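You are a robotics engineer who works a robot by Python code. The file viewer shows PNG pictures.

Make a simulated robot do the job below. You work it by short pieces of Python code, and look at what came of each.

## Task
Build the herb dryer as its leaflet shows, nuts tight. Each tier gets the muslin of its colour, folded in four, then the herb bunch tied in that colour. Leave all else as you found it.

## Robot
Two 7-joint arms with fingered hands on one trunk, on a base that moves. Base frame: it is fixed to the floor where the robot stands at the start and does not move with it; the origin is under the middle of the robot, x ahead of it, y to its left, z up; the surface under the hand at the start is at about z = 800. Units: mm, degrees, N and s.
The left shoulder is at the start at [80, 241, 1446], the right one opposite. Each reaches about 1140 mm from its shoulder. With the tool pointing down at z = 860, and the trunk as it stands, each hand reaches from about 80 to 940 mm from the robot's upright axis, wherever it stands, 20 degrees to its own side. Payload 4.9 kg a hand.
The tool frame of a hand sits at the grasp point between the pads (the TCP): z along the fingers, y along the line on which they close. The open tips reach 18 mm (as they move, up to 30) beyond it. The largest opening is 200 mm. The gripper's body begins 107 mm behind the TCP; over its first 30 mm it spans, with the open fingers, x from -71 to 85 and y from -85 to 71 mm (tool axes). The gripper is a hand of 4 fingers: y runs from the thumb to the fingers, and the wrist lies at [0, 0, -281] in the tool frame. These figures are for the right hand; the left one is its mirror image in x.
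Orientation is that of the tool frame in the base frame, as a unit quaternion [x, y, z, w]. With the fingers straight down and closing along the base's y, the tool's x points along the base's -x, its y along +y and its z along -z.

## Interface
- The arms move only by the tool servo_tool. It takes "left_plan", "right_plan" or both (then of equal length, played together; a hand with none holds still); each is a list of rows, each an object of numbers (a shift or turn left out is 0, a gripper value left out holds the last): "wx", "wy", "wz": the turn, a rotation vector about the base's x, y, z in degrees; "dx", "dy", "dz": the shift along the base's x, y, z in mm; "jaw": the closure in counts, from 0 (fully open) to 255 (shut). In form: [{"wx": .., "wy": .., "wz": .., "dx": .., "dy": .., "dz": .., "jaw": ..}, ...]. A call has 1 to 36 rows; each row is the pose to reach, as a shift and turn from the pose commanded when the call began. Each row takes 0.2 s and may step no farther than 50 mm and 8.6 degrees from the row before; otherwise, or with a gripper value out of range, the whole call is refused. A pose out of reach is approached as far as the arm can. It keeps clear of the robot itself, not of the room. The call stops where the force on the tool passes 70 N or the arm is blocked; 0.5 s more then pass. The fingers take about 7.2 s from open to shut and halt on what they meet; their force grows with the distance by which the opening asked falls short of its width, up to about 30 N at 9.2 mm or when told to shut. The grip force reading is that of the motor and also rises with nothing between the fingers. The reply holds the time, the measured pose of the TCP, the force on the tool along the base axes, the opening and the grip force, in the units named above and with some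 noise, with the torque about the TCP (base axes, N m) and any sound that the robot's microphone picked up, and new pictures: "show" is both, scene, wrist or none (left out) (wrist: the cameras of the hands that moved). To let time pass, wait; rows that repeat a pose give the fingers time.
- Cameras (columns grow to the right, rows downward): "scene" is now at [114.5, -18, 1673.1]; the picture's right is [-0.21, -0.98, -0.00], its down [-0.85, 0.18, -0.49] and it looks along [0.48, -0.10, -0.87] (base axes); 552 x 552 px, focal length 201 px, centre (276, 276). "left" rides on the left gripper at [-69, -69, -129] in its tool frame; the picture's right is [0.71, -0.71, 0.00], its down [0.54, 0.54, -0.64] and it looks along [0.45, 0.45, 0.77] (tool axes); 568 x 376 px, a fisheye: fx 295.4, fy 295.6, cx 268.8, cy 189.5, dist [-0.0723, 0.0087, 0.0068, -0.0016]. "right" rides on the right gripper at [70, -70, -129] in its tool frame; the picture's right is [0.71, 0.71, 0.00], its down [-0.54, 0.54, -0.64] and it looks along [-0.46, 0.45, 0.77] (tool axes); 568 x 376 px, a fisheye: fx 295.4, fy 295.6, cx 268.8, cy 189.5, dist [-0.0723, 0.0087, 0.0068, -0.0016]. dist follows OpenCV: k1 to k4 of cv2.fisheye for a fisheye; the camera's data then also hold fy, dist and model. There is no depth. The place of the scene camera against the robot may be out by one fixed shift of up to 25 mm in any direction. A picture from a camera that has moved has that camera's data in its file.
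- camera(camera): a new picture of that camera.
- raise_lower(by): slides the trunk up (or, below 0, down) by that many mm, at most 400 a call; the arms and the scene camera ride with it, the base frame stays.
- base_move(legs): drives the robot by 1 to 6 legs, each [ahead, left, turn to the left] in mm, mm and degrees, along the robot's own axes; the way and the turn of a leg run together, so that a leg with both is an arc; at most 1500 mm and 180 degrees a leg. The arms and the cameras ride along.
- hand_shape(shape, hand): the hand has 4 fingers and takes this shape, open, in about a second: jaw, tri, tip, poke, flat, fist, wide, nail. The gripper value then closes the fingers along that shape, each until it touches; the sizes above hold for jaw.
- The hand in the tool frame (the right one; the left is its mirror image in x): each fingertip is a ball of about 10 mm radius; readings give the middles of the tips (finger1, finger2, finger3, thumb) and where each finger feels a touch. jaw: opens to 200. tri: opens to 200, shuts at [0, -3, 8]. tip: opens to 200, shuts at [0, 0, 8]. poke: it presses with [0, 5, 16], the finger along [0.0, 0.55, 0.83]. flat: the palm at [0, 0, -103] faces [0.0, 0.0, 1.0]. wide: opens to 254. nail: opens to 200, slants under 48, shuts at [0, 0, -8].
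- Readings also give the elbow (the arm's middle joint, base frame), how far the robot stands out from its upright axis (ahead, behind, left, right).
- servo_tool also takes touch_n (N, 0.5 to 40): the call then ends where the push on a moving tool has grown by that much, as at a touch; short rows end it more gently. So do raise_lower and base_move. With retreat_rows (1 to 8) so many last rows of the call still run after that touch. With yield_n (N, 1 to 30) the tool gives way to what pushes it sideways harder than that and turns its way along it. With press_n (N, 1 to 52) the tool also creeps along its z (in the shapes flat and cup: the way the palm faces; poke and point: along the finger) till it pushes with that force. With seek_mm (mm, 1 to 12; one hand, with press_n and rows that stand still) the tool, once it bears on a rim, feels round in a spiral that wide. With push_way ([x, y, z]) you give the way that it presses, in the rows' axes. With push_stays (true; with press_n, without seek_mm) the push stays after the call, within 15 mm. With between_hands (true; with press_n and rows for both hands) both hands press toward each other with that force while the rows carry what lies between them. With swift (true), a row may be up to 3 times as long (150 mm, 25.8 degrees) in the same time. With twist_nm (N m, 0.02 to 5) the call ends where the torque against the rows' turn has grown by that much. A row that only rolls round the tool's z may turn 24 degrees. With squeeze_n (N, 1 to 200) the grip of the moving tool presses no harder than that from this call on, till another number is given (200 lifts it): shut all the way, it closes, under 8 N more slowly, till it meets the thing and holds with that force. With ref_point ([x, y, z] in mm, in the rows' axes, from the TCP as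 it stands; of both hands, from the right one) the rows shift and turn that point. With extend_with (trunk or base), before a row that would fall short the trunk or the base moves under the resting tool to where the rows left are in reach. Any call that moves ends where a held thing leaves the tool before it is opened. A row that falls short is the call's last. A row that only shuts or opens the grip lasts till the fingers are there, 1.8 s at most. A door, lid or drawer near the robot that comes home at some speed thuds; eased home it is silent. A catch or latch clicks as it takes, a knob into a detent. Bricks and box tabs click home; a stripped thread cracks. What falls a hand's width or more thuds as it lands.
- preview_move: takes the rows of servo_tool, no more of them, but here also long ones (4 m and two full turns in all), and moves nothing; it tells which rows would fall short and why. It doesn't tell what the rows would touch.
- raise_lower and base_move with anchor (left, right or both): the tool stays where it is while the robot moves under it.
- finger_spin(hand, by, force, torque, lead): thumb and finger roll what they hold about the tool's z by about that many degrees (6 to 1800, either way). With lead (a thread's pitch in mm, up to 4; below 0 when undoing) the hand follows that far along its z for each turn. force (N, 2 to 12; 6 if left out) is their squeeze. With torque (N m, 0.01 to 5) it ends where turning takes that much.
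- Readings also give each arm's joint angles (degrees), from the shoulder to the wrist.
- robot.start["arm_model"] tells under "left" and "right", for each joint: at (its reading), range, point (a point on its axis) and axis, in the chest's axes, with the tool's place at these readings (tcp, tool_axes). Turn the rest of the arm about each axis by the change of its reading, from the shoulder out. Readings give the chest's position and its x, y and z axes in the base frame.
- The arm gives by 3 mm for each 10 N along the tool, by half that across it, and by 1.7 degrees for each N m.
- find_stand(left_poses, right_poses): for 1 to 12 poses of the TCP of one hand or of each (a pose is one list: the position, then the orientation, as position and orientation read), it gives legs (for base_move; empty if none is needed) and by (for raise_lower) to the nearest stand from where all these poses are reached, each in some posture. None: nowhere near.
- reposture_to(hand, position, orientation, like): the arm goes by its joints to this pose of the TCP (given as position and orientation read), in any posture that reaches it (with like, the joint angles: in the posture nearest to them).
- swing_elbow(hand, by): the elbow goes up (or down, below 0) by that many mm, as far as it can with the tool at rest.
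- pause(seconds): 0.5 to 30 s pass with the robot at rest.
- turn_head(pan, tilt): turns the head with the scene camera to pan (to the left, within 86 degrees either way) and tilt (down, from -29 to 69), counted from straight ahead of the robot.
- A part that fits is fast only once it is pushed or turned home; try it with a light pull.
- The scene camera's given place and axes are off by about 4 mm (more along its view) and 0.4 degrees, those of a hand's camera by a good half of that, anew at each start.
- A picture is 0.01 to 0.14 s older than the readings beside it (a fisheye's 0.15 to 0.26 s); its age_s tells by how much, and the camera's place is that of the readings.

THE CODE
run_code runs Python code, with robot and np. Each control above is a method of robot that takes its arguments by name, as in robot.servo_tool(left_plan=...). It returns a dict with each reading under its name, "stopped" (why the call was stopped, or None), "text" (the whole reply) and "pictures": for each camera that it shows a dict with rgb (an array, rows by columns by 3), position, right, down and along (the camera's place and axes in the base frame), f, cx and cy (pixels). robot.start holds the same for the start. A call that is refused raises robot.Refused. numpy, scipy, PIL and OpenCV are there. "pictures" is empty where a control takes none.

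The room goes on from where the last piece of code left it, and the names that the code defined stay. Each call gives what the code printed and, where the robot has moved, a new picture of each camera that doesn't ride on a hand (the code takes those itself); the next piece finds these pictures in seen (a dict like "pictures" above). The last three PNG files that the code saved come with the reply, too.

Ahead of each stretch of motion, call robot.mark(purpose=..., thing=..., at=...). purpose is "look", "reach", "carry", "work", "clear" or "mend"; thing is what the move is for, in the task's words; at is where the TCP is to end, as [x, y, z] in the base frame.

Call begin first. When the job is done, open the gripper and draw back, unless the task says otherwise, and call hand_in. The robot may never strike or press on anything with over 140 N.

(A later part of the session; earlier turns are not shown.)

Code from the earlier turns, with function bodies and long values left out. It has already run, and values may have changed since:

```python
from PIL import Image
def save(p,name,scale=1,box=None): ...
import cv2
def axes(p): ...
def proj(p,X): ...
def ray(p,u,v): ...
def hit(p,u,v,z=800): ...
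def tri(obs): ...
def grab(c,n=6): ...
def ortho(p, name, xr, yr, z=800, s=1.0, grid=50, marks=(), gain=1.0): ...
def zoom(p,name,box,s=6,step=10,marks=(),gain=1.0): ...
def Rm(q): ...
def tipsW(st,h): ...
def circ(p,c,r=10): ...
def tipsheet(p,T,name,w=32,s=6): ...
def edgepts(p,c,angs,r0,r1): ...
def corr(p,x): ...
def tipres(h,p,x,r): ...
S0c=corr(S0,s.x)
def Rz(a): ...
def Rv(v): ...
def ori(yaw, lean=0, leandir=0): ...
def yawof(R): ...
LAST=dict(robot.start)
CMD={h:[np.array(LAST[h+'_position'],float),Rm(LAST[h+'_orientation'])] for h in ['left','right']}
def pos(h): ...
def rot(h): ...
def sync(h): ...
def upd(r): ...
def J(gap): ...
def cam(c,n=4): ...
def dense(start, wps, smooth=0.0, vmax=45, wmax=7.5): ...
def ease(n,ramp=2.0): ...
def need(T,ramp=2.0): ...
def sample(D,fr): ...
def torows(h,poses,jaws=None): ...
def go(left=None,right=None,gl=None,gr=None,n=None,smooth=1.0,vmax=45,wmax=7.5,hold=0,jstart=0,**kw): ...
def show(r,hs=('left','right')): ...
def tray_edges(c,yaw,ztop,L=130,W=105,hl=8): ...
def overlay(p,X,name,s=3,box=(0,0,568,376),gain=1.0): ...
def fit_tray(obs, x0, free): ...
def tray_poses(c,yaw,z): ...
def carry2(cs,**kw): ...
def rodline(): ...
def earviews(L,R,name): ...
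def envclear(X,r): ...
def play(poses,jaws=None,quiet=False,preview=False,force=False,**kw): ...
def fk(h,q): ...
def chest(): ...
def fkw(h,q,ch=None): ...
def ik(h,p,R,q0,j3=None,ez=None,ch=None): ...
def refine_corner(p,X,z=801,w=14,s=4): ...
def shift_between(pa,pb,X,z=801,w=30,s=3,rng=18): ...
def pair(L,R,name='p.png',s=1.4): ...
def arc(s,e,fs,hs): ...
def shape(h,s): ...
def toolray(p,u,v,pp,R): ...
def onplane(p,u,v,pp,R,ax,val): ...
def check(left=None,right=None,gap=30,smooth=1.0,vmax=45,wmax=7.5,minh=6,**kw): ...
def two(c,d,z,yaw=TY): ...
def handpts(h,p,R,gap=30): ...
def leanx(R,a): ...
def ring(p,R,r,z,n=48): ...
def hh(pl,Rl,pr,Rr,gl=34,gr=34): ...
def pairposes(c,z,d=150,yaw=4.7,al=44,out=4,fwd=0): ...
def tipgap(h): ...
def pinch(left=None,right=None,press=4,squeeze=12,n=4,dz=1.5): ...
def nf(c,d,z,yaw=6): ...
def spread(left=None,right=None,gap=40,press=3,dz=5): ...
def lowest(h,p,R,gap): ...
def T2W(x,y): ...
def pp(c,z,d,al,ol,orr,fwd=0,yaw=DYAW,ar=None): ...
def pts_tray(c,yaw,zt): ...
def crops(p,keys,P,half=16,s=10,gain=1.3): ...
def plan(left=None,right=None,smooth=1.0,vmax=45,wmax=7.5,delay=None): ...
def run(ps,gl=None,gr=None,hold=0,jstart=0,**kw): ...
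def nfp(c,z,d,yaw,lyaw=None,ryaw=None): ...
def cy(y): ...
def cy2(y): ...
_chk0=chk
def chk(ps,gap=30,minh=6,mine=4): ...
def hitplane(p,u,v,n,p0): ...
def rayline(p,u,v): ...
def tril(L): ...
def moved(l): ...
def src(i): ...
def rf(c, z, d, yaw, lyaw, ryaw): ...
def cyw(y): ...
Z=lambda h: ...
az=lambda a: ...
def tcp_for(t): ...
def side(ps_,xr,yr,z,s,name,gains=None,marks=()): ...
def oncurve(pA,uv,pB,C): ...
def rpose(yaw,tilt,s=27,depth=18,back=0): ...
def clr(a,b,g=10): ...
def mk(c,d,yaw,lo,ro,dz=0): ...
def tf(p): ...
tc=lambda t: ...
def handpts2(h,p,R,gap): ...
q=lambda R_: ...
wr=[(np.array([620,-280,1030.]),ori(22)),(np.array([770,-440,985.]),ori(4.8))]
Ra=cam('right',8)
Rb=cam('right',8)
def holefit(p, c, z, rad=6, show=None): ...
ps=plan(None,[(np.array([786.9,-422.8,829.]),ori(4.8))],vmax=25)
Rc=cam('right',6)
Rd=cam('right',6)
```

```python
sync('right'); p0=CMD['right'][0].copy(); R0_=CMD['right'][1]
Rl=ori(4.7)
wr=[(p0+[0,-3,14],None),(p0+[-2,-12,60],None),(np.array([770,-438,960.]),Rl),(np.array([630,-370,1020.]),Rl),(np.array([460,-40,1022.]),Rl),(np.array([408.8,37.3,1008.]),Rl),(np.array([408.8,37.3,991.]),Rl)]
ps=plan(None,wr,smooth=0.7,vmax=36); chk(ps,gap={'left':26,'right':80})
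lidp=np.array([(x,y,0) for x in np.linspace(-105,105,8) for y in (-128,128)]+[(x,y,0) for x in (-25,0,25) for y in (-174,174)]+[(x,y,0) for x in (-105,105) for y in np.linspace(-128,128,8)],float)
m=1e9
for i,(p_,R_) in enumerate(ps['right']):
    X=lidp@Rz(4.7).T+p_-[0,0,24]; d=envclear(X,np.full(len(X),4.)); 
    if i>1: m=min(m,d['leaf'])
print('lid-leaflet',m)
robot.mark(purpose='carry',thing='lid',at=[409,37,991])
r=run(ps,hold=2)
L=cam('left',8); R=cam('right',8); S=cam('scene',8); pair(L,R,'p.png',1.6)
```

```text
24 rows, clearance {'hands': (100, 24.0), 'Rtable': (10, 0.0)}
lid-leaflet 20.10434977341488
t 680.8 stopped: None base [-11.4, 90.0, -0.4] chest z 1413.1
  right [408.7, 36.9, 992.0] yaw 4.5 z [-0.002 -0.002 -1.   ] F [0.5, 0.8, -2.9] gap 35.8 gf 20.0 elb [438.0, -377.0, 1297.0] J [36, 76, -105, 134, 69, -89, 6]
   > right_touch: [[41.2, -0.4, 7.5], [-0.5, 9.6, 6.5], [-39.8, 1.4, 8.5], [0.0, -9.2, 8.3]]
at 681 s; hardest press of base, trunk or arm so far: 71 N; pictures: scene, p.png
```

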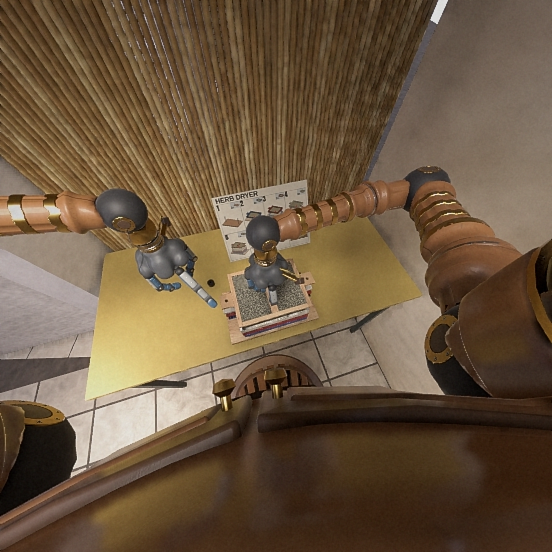

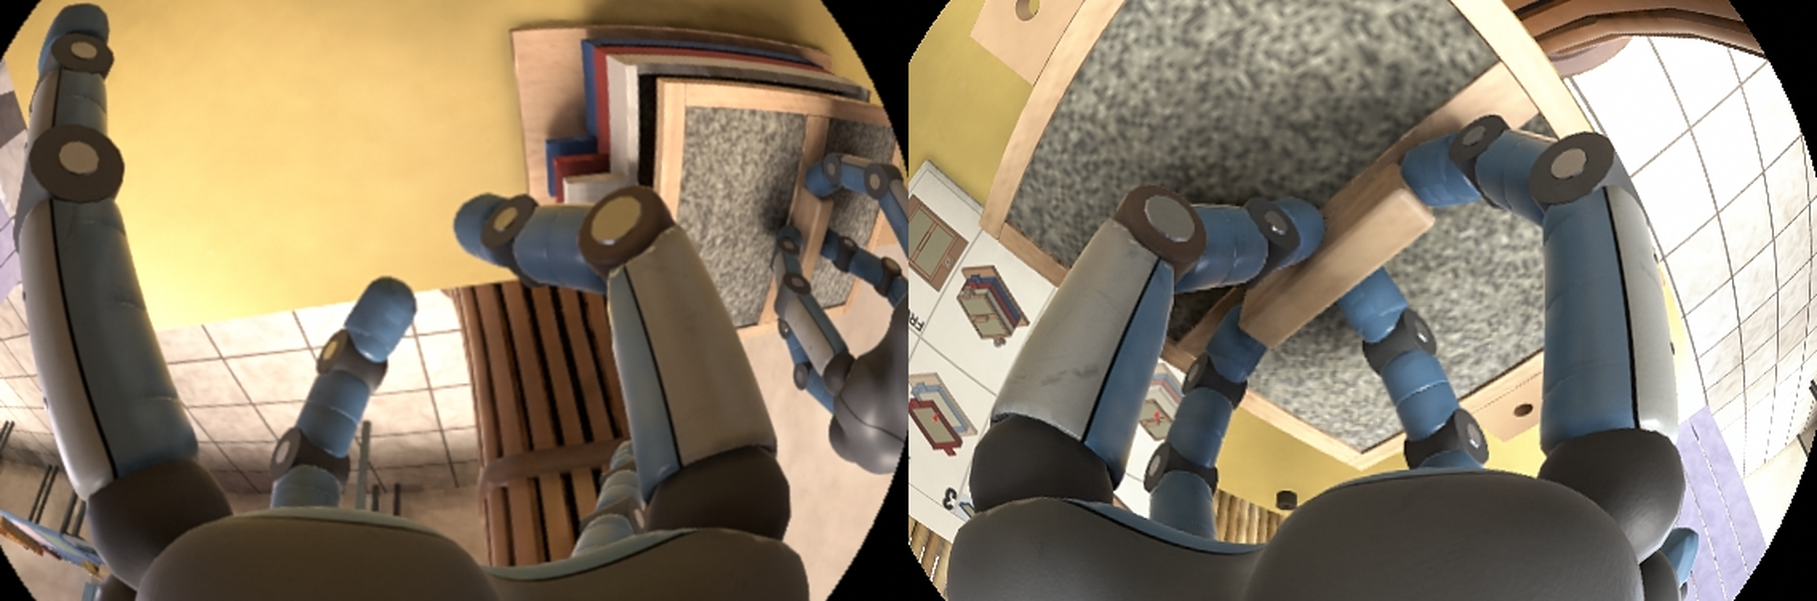

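```python
zt=pos('right')[2]-20.2
print('lid top',zt)
for z in (zt-1,zt,zt+1): print('left hole by R',holefit(R,(396.7,188.2),z))
ims=[]
ortho(R,'/tmp/_a.png',(385,455),(-145,-80),zt,7,10,marks=[(420.9,-113.6)]); a=np.array(Image.open('/tmp/_a.png'))
ortho(R,'/tmp/_a.png',(362,432),(155,220),zt,7,10,marks=[(396.7,188.2)]); b=np.array(Image.open('/tmp/_a.png'))
Image.fromarray(np.hstack([b,a])).save('o1.png')
c1=T2W(105,128); c2=T2W(115,185); print(c1,c2)
ortho(L,'/tmp/_a.png',(400,540),(110,240),924,4.5,10,marks=[tuple(c1),tuple(T2W(25,172))],gain=.9); a=np.array(Image.open('/tmp/_a.png'))
ortho(L,'/tmp/_a.png',(400,540),(110,240),zt,4.5,10,marks=[tuple(c1)],gain=.9); b=np.array(Image.open('/tmp/_a.png'))
Image.fromarray(np.hstack([a,b])).save('o2.png')
```

```text
lid top 971.8
left hole by R (array([397.52, 191.42]), 6.1)
left hole by R (array([397.18, 189.93]), 6.1)
left hole by R (array([396.83, 188.43]), 6.0)
[502.12098627 173.53725953] [507.3162778  231.17413094]
at 681 s; hardest press of base, trunk or arm so far: 71 N; pictures: o1.png, _a.png, o2.png
```

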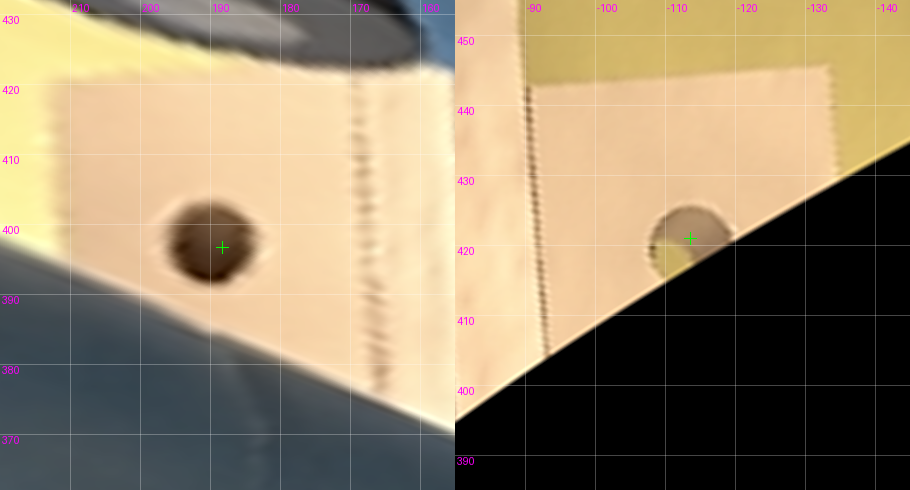

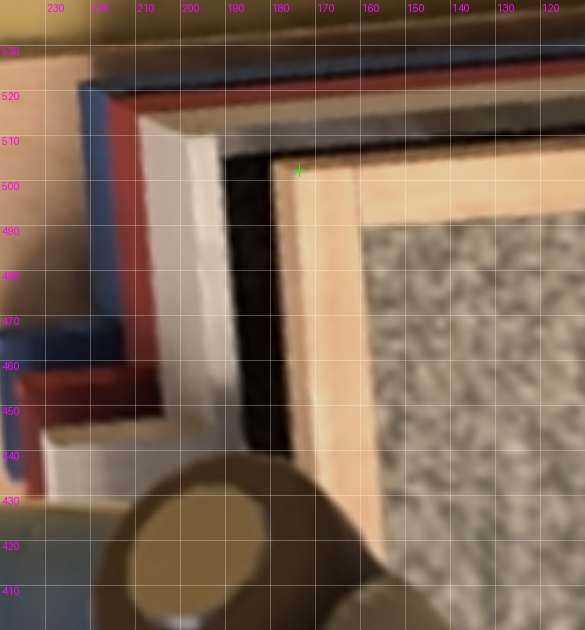

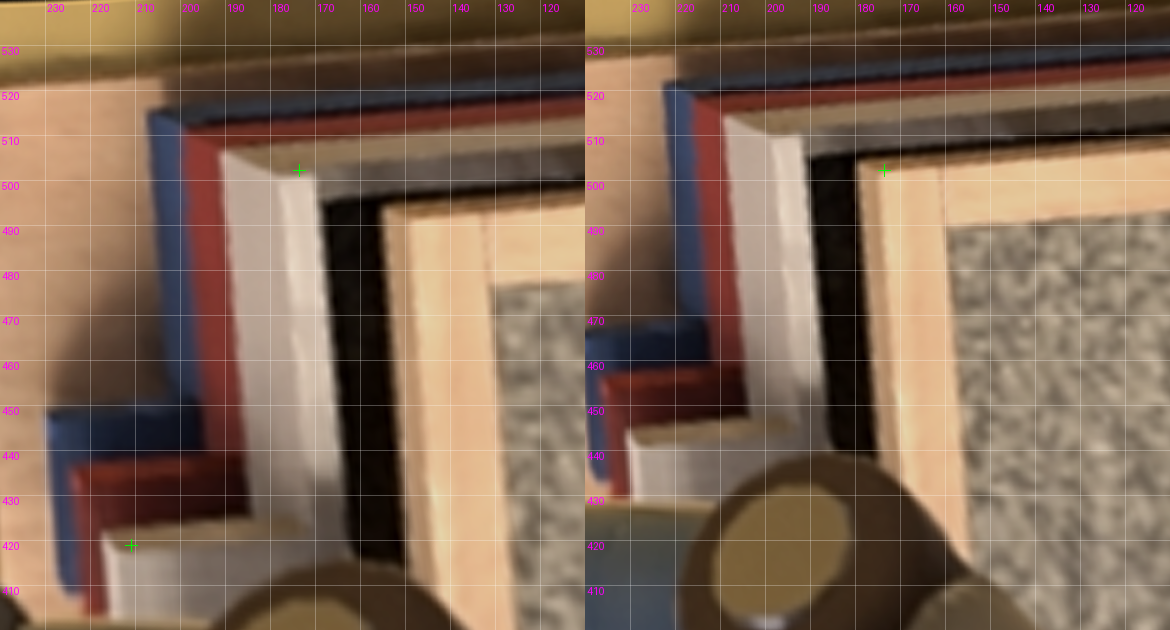

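```python
import inspect
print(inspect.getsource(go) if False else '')
print(pos('right'), pos('left'))
print(CMD['right'])
print(LAST['text'] if 'text' in LAST else LAST.keys())
pr=cam('right'); ps_=cam('scene'); pl=cam('left')
save(pr,'r.png') if False else None
from PIL import Image
Image.fromarray(pr['rgb']).resize((1136,752),Image.LANCZOS).save('r.png')
Image.fromarray(pl['rgb']).resize((1136,752),Image.LANCZOS).save('l.png')
Image.fromarray(ps_['rgb']).resize((1104,1104),Image.LANCZOS).save('s.png')
```

```text
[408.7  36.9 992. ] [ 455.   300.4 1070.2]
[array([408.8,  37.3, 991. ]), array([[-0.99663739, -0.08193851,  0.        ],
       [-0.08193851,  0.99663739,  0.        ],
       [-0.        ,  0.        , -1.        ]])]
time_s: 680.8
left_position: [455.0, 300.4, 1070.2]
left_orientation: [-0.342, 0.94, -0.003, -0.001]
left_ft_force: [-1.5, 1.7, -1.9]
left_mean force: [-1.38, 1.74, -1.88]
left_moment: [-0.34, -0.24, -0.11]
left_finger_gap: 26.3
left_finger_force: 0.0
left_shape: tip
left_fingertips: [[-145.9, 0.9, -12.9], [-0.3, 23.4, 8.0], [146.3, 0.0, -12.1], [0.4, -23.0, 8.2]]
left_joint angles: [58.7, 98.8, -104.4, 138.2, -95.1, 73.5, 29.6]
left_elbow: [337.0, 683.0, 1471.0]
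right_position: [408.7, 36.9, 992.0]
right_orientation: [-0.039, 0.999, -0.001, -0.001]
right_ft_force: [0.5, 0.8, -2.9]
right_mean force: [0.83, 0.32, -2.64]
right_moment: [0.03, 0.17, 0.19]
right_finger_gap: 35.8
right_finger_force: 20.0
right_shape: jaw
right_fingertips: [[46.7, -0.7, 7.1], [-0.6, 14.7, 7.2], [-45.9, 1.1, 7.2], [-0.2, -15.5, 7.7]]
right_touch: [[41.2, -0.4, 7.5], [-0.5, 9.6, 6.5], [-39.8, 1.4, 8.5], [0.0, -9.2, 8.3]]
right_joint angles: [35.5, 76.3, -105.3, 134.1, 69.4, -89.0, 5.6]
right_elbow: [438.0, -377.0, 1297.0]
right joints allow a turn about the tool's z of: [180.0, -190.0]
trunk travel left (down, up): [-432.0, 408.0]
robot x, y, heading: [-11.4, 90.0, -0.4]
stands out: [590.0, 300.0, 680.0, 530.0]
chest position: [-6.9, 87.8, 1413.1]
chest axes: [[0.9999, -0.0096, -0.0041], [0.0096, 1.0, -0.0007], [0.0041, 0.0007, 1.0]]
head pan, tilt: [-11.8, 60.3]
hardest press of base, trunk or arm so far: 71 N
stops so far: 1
at 681 s; hardest press of base, trunk or arm so far: 71 N; pictures: r.png, l.png, s.png
```

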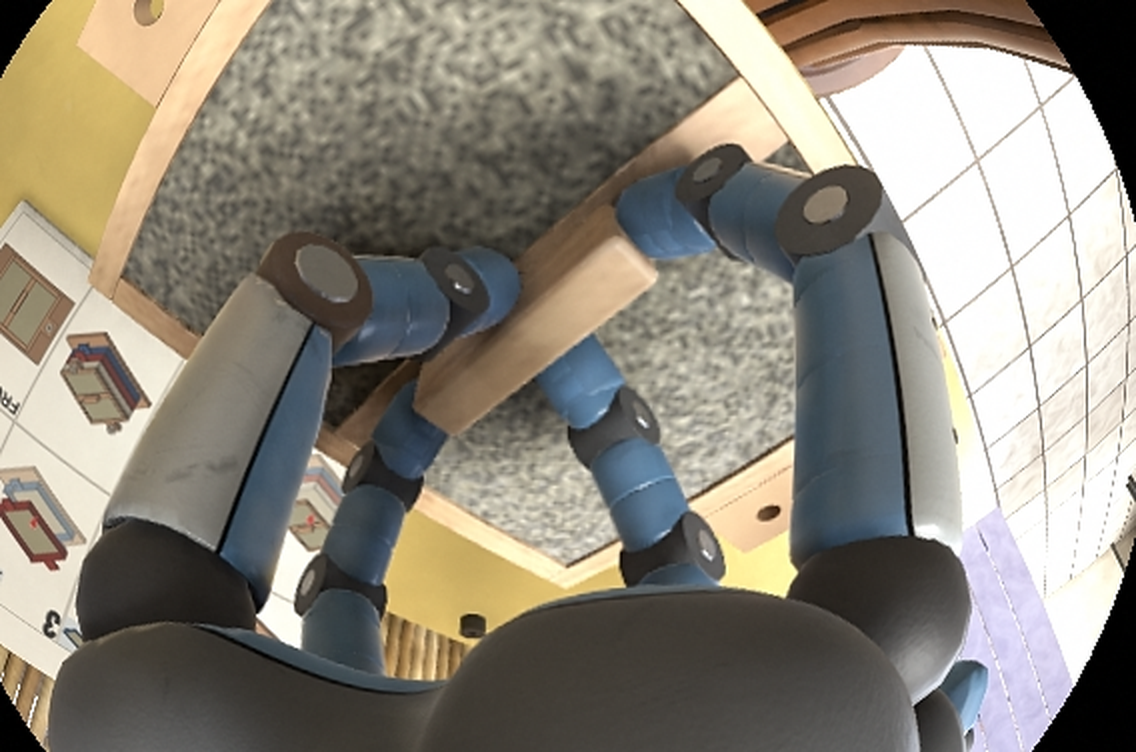

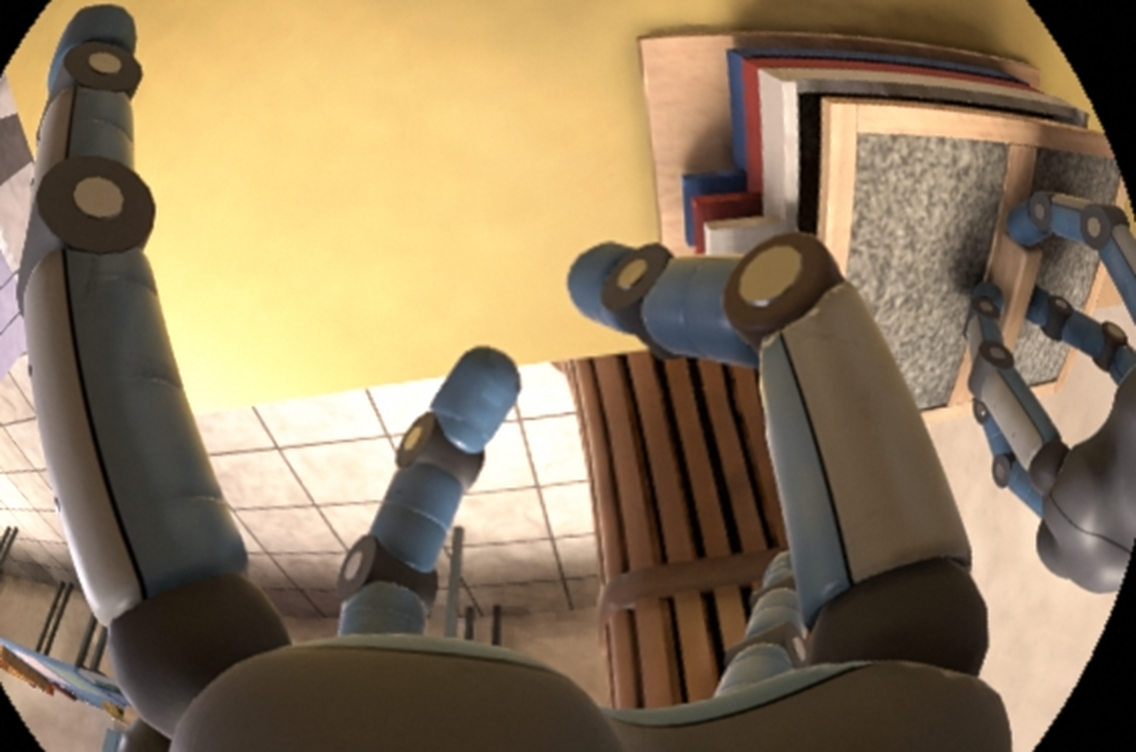

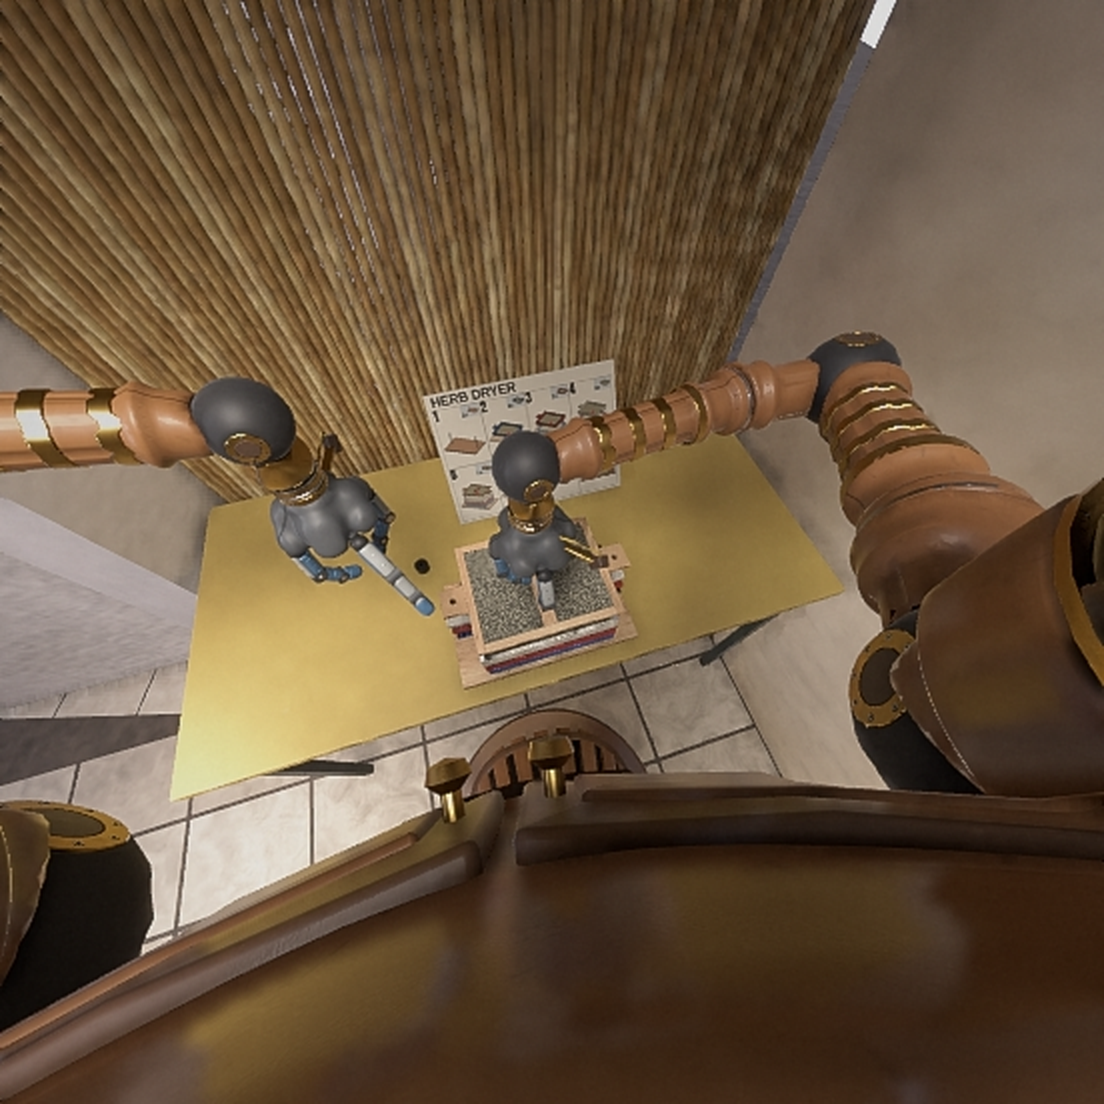

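```python
import inspect
robot.mark(purpose='carry',thing='lid',at=[409,37,952])
R=ori(4.7)
r=go(right=[(np.array([408.9,37.2,984.]),R),(np.array([408.9,37.2,950.]),R)],vmax=6,touch_n=8)
print(pos('right'),LAST['right_ft_force'],LAST['right_moment'])
print(np.round(tipsW(LAST,'right'),1))
pr=cam('right'); pl=cam('left')
Image.fromarray(pr['rgb']).resize((1136,752),Image.LANCZOS).save('r.png')
Image.fromarray(pl['rgb']).resize((1136,752),Image.LANCZOS).save('l.png')
```

```text
t 683.5 stopped: stopped in row 9 (right hand): the force on the tool changed by as much as was asked; the commanded pose now lies on the row's line, as far along as the tool got base [-11.4, 90.0, -0.4] chest z 1413.1
  right [409.8, 36.6, 954.2] yaw 4.4 z [ 0.    -0.002 -1.   ] F [0.5, -0.5, -1.5] gap 35.8 gf 20.3 elb [431.0, -376.0, 1276.0] J [36, 74, -109, 132, 65, -87, 4]
   > right_touch: [[40.0, 0.3, 7.5], [-0.1, 8.5, 6.6], [-39.8, 0.3, 8.2], [-0.3, -8.4, 8.5]]
   > stopped in row 9 (right hand): the force on the tool changed by as much as was asked; the commanded pose now lies on the row's line, as far along as the tool got
[409.8  36.6 954.2] [0.5, -0.5, -1.5] [0.24, 0.15, 0.44]
[[363.   33.8 946.9]
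 [409.3  51.3 947. ]
 [455.4  40.8 947.6]
 [411.2  21.1 946.5]]
at 683 s; hardest press of base, trunk or arm so far: 71 N; pictures: scene, r.png, l.png
```

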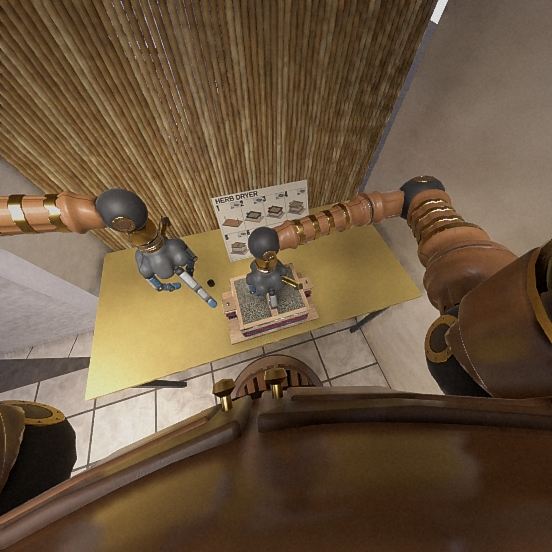

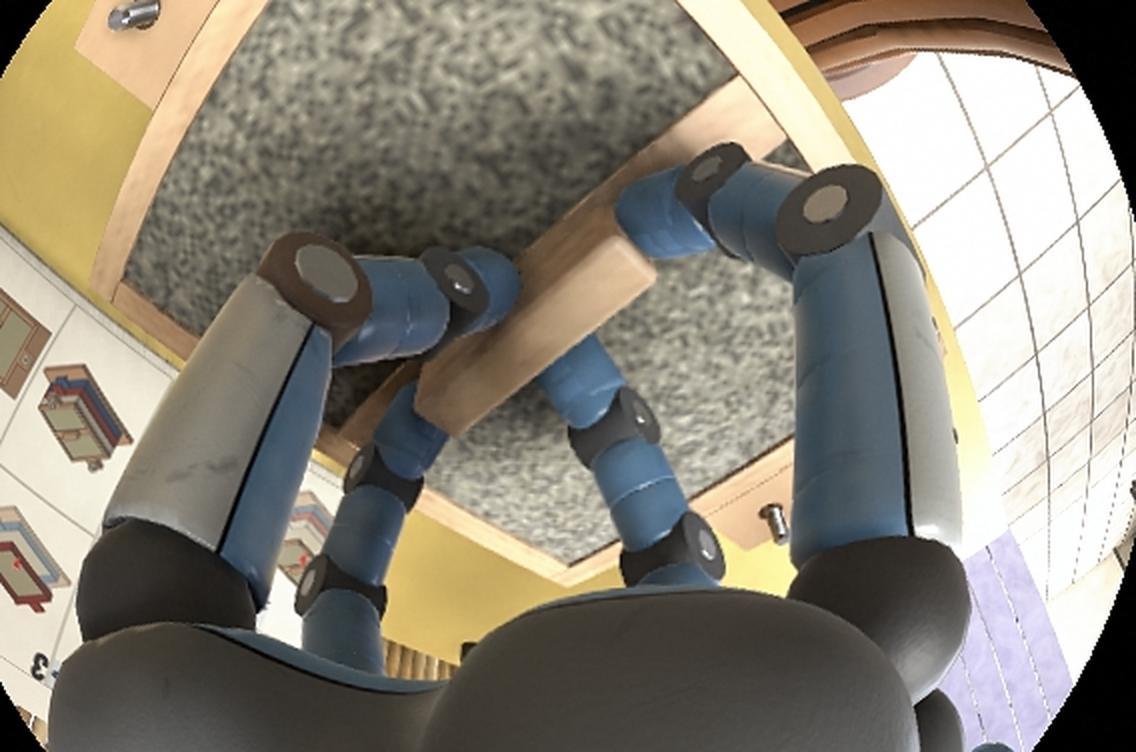

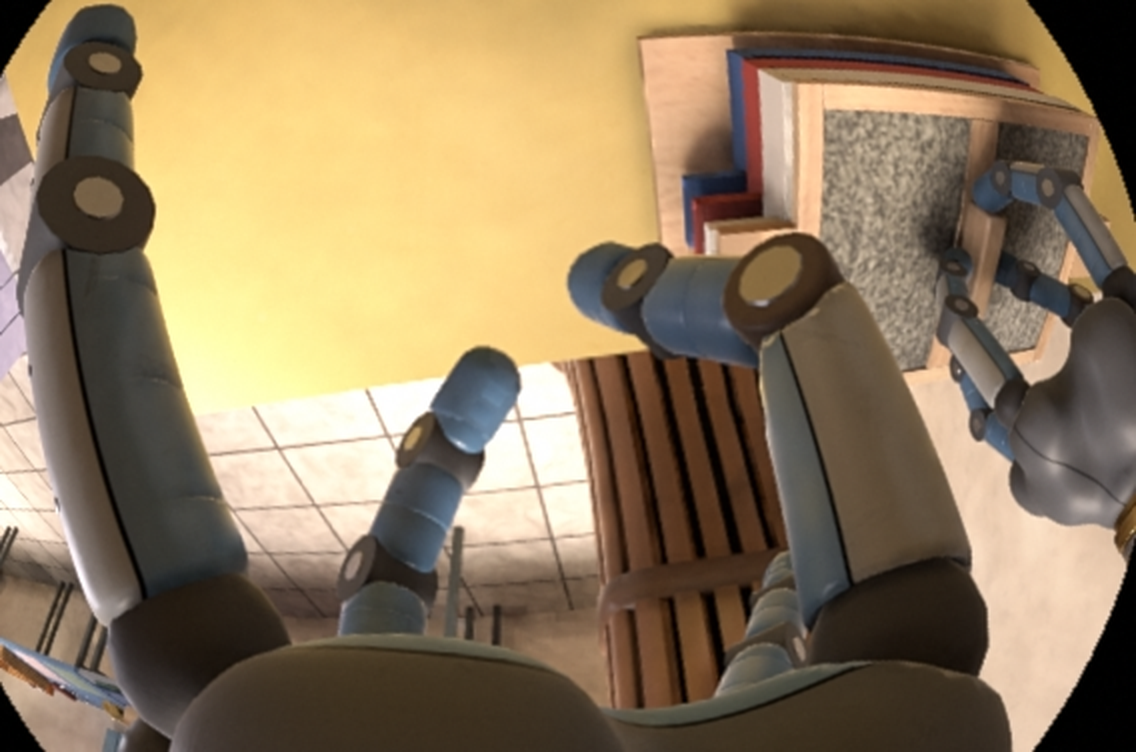

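```python
robot.mark(purpose='work',thing='lid',at=[409,37,951])
p=CMD['right'][0]; print(p)
r=go(right=[(np.array([409.4,36.9,949.5]),R)],vmax=2,hold=3)
print(pos('right'),LAST['right_ft_force'],LAST.get('right_mean force'),LAST['right_moment'])
pr=cam('right'); pl=cam('left')
zoom(pl,'l.png',(310,0,568,200),4)
Image.fromarray(pr['rgb']).resize((1136,752),Image.LANCZOS).save('r.png')
```

```text
[409.8  36.6 954.2]
t 685.1 stopped: None base [-11.4, 90.0, -0.4] chest z 1413.2
  right [409.3, 38.1, 953.9] yaw 5.0 z [ 0.004 -0.002 -1.   ] F [0.4, -0.7, 11.7] gap 35.9 gf 19.5 elb [432.0, -374.0, 1276.0] J [36, 74, -110, 132, 65, -87, 4]
   > right_touch: [[41.5, 0.3, 9.0], [0.0, 8.1, 7.0], [-40.7, -0.1, 10.9], [0.0, -10.2, 8.0]]
[409.3  38.1 953.9] [0.4, -0.7, 11.7] [0.47, -0.74, 10.13] [0.27, 0.02, 0.32]
at 685 s; hardest press of base, trunk or arm so far: 71 N; pictures: scene, l.png, r.png
```

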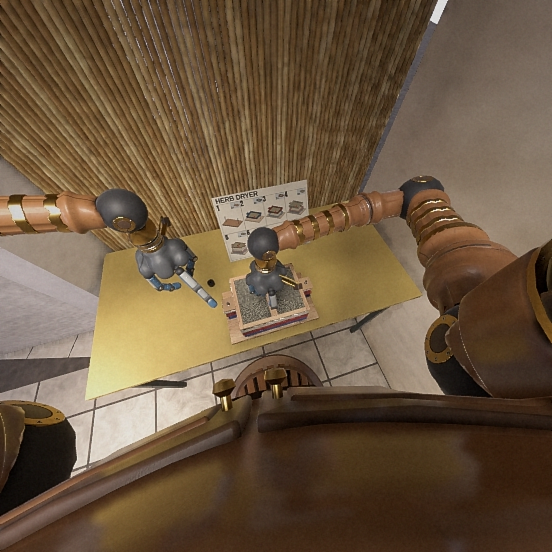

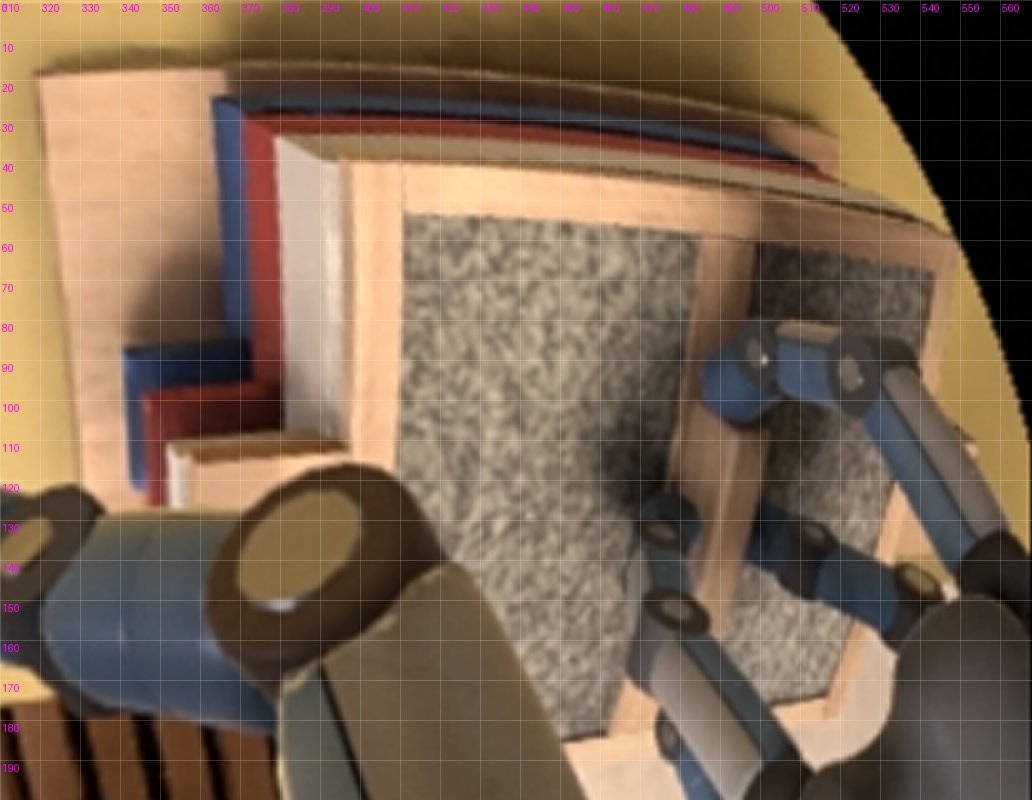

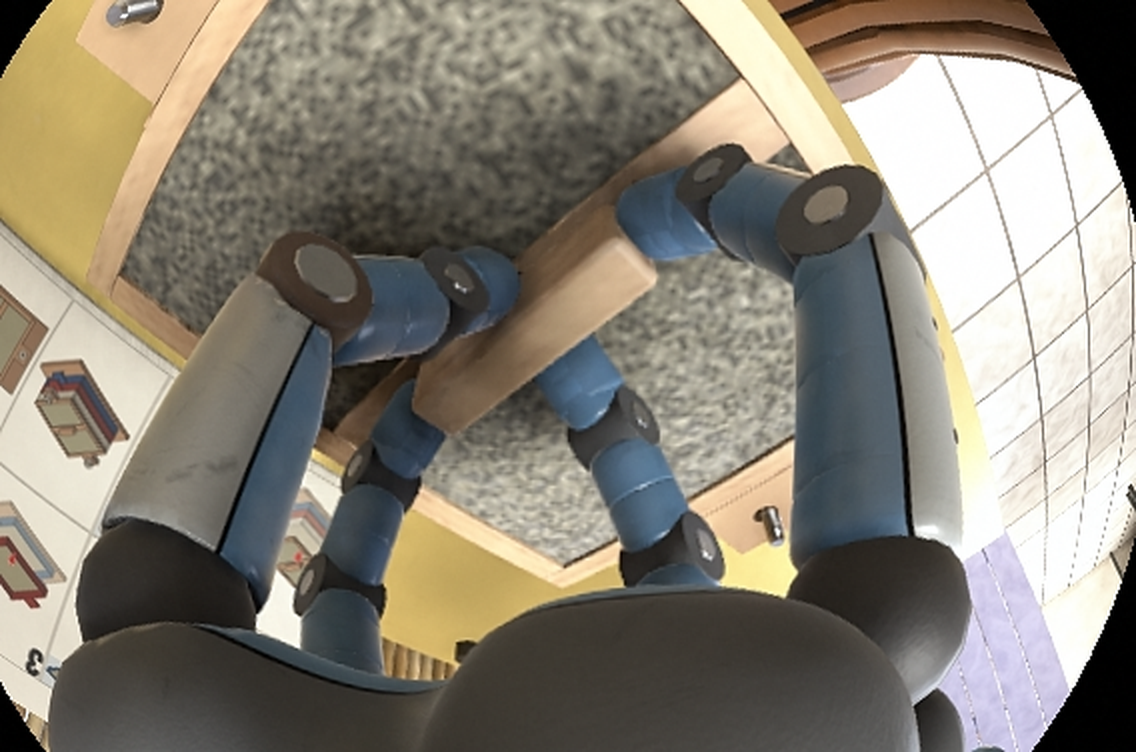

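```python
pl=cam('left',8); sc=cam('scene',8)
zoom(pl,'l.png',(440,10,568,90),9)
zoom(pl,'l2.png',(335,15,435,135),8)
zoom(sc,'s.png',(215,260,325,350),10)
```

```text
at 685 s; hardest press of base, trunk or arm so far: 71 N; pictures: l.png, l2.png, s.png
```

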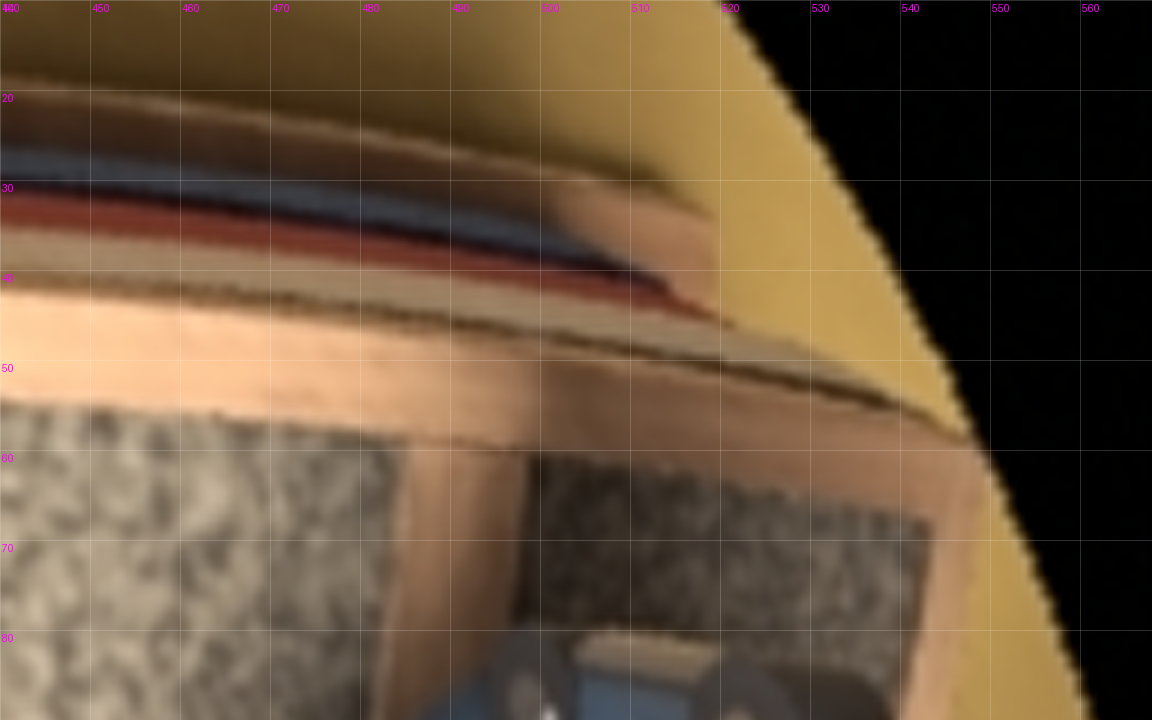

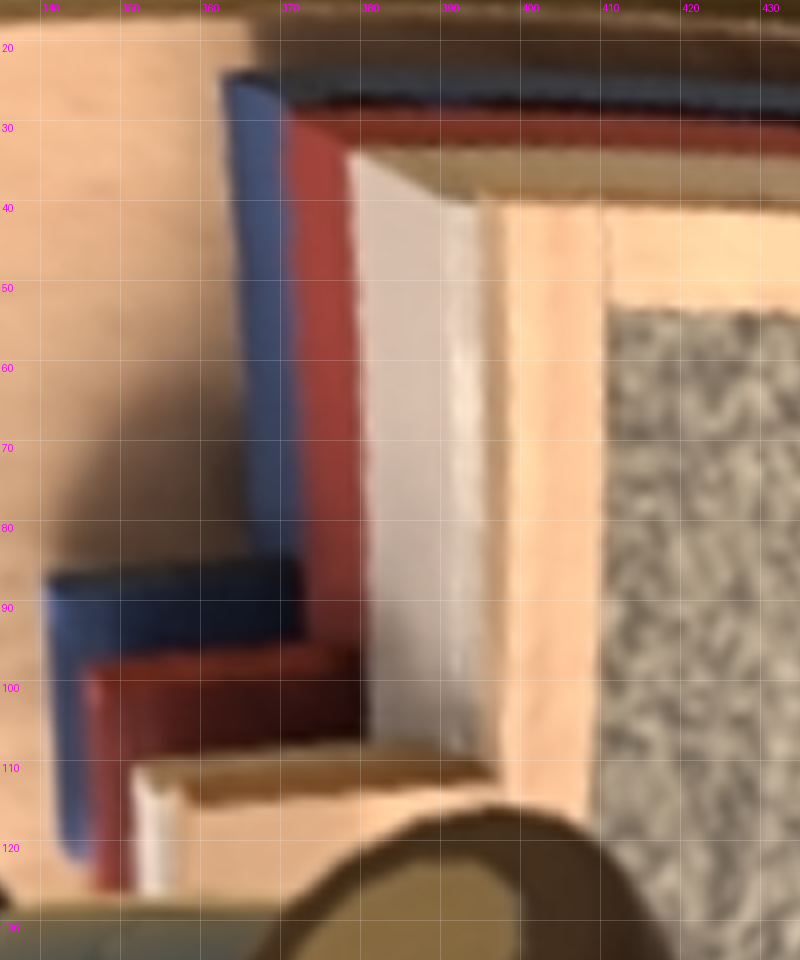

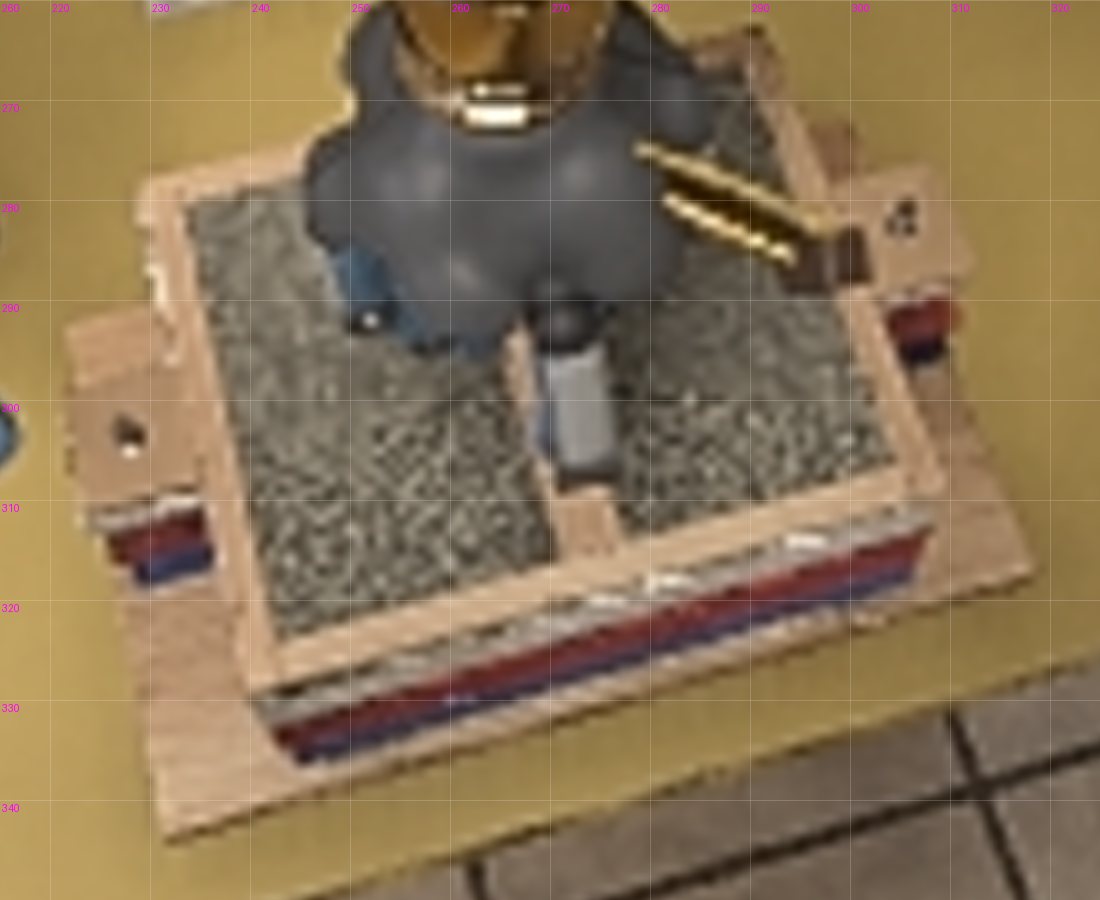

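```python
pr=cam('right',8)
for nm,p in (('scene',sc),('left',pl),('right',pr)):
    print(nm,[np.round(proj(p,np.array(q)),1) for q in ([570,279,813.],[815,405,813.])])
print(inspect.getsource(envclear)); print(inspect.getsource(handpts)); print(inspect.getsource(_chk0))
zoom(sc,'s.png',(90,190,240,310),7,marks=[np.array([570,279,813.]),np.array([815,405,813.])])
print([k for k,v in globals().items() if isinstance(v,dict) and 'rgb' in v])
```

```text
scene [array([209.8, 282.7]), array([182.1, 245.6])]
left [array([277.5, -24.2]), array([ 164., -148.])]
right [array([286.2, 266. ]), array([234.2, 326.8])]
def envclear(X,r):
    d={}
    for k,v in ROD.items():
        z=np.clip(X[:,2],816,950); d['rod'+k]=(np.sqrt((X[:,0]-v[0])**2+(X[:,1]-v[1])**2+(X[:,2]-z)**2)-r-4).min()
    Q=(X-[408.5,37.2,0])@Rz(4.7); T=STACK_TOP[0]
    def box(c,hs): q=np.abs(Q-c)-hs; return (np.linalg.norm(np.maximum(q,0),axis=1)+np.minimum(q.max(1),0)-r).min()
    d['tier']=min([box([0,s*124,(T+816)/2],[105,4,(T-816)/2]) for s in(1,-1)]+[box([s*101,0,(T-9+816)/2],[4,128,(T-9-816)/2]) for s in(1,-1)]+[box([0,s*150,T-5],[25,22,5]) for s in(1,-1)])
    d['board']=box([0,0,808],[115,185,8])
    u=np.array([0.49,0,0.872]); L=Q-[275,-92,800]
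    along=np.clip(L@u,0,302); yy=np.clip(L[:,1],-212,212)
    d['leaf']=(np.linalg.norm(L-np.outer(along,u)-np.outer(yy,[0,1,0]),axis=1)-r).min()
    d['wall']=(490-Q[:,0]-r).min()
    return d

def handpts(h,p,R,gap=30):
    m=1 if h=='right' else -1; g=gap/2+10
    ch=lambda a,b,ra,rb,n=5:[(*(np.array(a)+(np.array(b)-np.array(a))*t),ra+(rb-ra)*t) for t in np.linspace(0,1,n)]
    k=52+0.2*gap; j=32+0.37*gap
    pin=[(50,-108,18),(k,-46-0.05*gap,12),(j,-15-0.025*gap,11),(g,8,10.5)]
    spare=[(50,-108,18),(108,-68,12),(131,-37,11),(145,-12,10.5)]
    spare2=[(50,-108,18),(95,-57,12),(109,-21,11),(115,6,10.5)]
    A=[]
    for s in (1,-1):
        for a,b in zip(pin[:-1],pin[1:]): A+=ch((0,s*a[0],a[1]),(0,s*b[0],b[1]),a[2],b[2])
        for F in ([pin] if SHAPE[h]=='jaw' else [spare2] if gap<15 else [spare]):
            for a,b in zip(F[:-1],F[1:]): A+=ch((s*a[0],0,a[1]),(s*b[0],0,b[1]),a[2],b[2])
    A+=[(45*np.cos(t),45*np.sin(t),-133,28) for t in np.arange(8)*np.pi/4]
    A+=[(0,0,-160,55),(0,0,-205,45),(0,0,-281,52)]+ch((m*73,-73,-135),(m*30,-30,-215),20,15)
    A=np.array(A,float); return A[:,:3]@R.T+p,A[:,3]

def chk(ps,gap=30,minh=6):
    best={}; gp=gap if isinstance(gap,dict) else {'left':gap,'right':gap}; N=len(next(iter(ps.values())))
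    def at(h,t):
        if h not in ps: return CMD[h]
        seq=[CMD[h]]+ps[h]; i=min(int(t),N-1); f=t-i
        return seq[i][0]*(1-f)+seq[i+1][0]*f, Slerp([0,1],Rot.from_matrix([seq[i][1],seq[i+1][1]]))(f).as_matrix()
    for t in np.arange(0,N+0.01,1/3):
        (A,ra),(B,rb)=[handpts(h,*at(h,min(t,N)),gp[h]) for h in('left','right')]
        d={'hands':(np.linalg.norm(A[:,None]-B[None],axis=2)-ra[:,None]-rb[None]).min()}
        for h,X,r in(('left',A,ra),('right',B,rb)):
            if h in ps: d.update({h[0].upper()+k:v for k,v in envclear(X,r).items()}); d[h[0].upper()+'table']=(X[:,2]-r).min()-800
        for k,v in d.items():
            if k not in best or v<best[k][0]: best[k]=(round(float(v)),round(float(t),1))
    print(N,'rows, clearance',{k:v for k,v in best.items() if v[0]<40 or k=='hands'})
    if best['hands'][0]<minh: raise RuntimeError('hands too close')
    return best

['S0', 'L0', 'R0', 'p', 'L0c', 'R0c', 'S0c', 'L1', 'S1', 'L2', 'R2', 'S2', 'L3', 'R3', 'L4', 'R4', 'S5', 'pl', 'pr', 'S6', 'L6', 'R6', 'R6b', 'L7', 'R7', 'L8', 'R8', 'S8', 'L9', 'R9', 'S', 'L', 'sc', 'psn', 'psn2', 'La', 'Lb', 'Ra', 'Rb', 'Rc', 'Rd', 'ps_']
at 685 s; hardest press of base, trunk or arm so far: 71 N; pictures: s.png
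```

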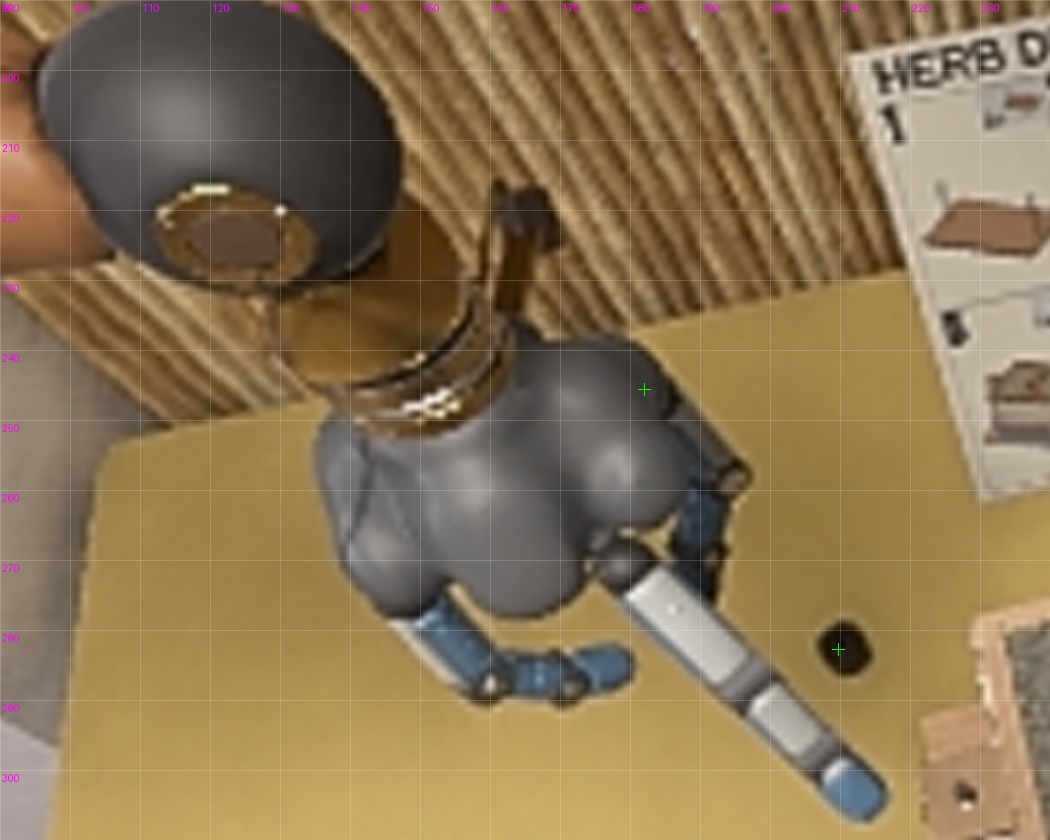

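```python
for uv in [(181.5,237),(218.5,229),(135,247.5),(105.5,253)]:
    print(uv,np.round(hit(sc,*uv,800),1))
for k in ['S0','S0c','S1','S2','S5','S6','S8','S','psn','psn2','L0','L0c','L1','L2','L3','L4','L6','L7','L8','L9','La','Lb','R0','R2','R3','R4','R6','R7','R8','R9','Ra','Rb','Rc','Rd']:
    p=globals()[k]
    try: print(k,np.round(p['position']),np.round(proj(p,np.array([815,405,813.]))))
    except Exception as e: print(k,e)
zoom(pr,'r.png',(180,270,320,376),8,marks=[np.array([570,279,813.]),np.array([815,405,813.])])
zoom(S0c,'s.png',(90,190,240,310),7,marks=[np.array([570,279,813.]),np.array([815,405,813.])])
```

```text
(181.5, 237) [885.7 413.6 800. ]
(218.5, 229) [900.7 217.4 800. ]
(135, 247.5) [865. 646. 800.]
(105.5, 253) [860.2 787.1 800. ]
S0 [ 114.  -18. 1673.] [169. 257.]
S0c [ 108.  -13. 1662.] [169. 254.]
S1 [ 108.  -14. 1661.] [168. 254.]
S2 [  11.  382. 1769.] [244. 241.]
S5 [ 100.   75. 1661.] [186. 250.]
S6 [  61.  392. 1662.] [243. 235.]
S8 [ -45.  389. 1781.] [243. 235.]
S [  95.   75. 1629.] [182. 246.]
psn [  12.  385. 1770.] [244. 241.]
psn2 [  12.  385. 1770.] [244. 241.]
L0 [ 495.  295. 1196.] [ 163. -172.]
L0c [ 562.    5. 1106.] [ -8. 125.]
L1 [ 401.  -22. 1129.] [449. 136.]
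L2 [461. 750. 948.] [419. 336.]
L3 [ 272. -487. 1025.] [315. 379.]
L4 [ 247.  -45. 1057.] [212. 344.]
L6 [ 230.  407. 1118.] [ 14. 197.]
L7 [332. 569. 948.] [-10000. -10000.]
L8 [ 304.  503. 1054.] [-10000. -10000.]
L9 [ 467.  608. 1075.] [-10000. -10000.]
La [489. 614. 944.] [-10000. -10000.]
Lb [480. 622. 945.] [-10000. -10000.]
R0 [ 416.   21. 1049.] [157. 341.]
R2 [ 668. -151.  945.] [-55. 239.]
R3 [312. 403. 979.] [-3. 80.]
R4 [ 579.  -17. 1062.] [-30. 137.]
R6 [ 461.  242. 1121.] [-0. 52.]
R7 [218. 258. 951.] [ 86. 339.]
R8 [ 400.  316. 1078.] [ 54. 207.]
R9 [ 491.  205. 1130.] [ 56. 152.]
Ra [ 708. -510. 1113.] [431. 316.]
Rb [ 725. -492. 1013.] [442. 340.]
Rc [ 725. -493.  957.] [446. 356.]
Rd [ 725. -493.  956.] [446. 356.]
at 685 s; hardest press of base, trunk or arm so far: 71 N; pictures: r.png, s.png
```

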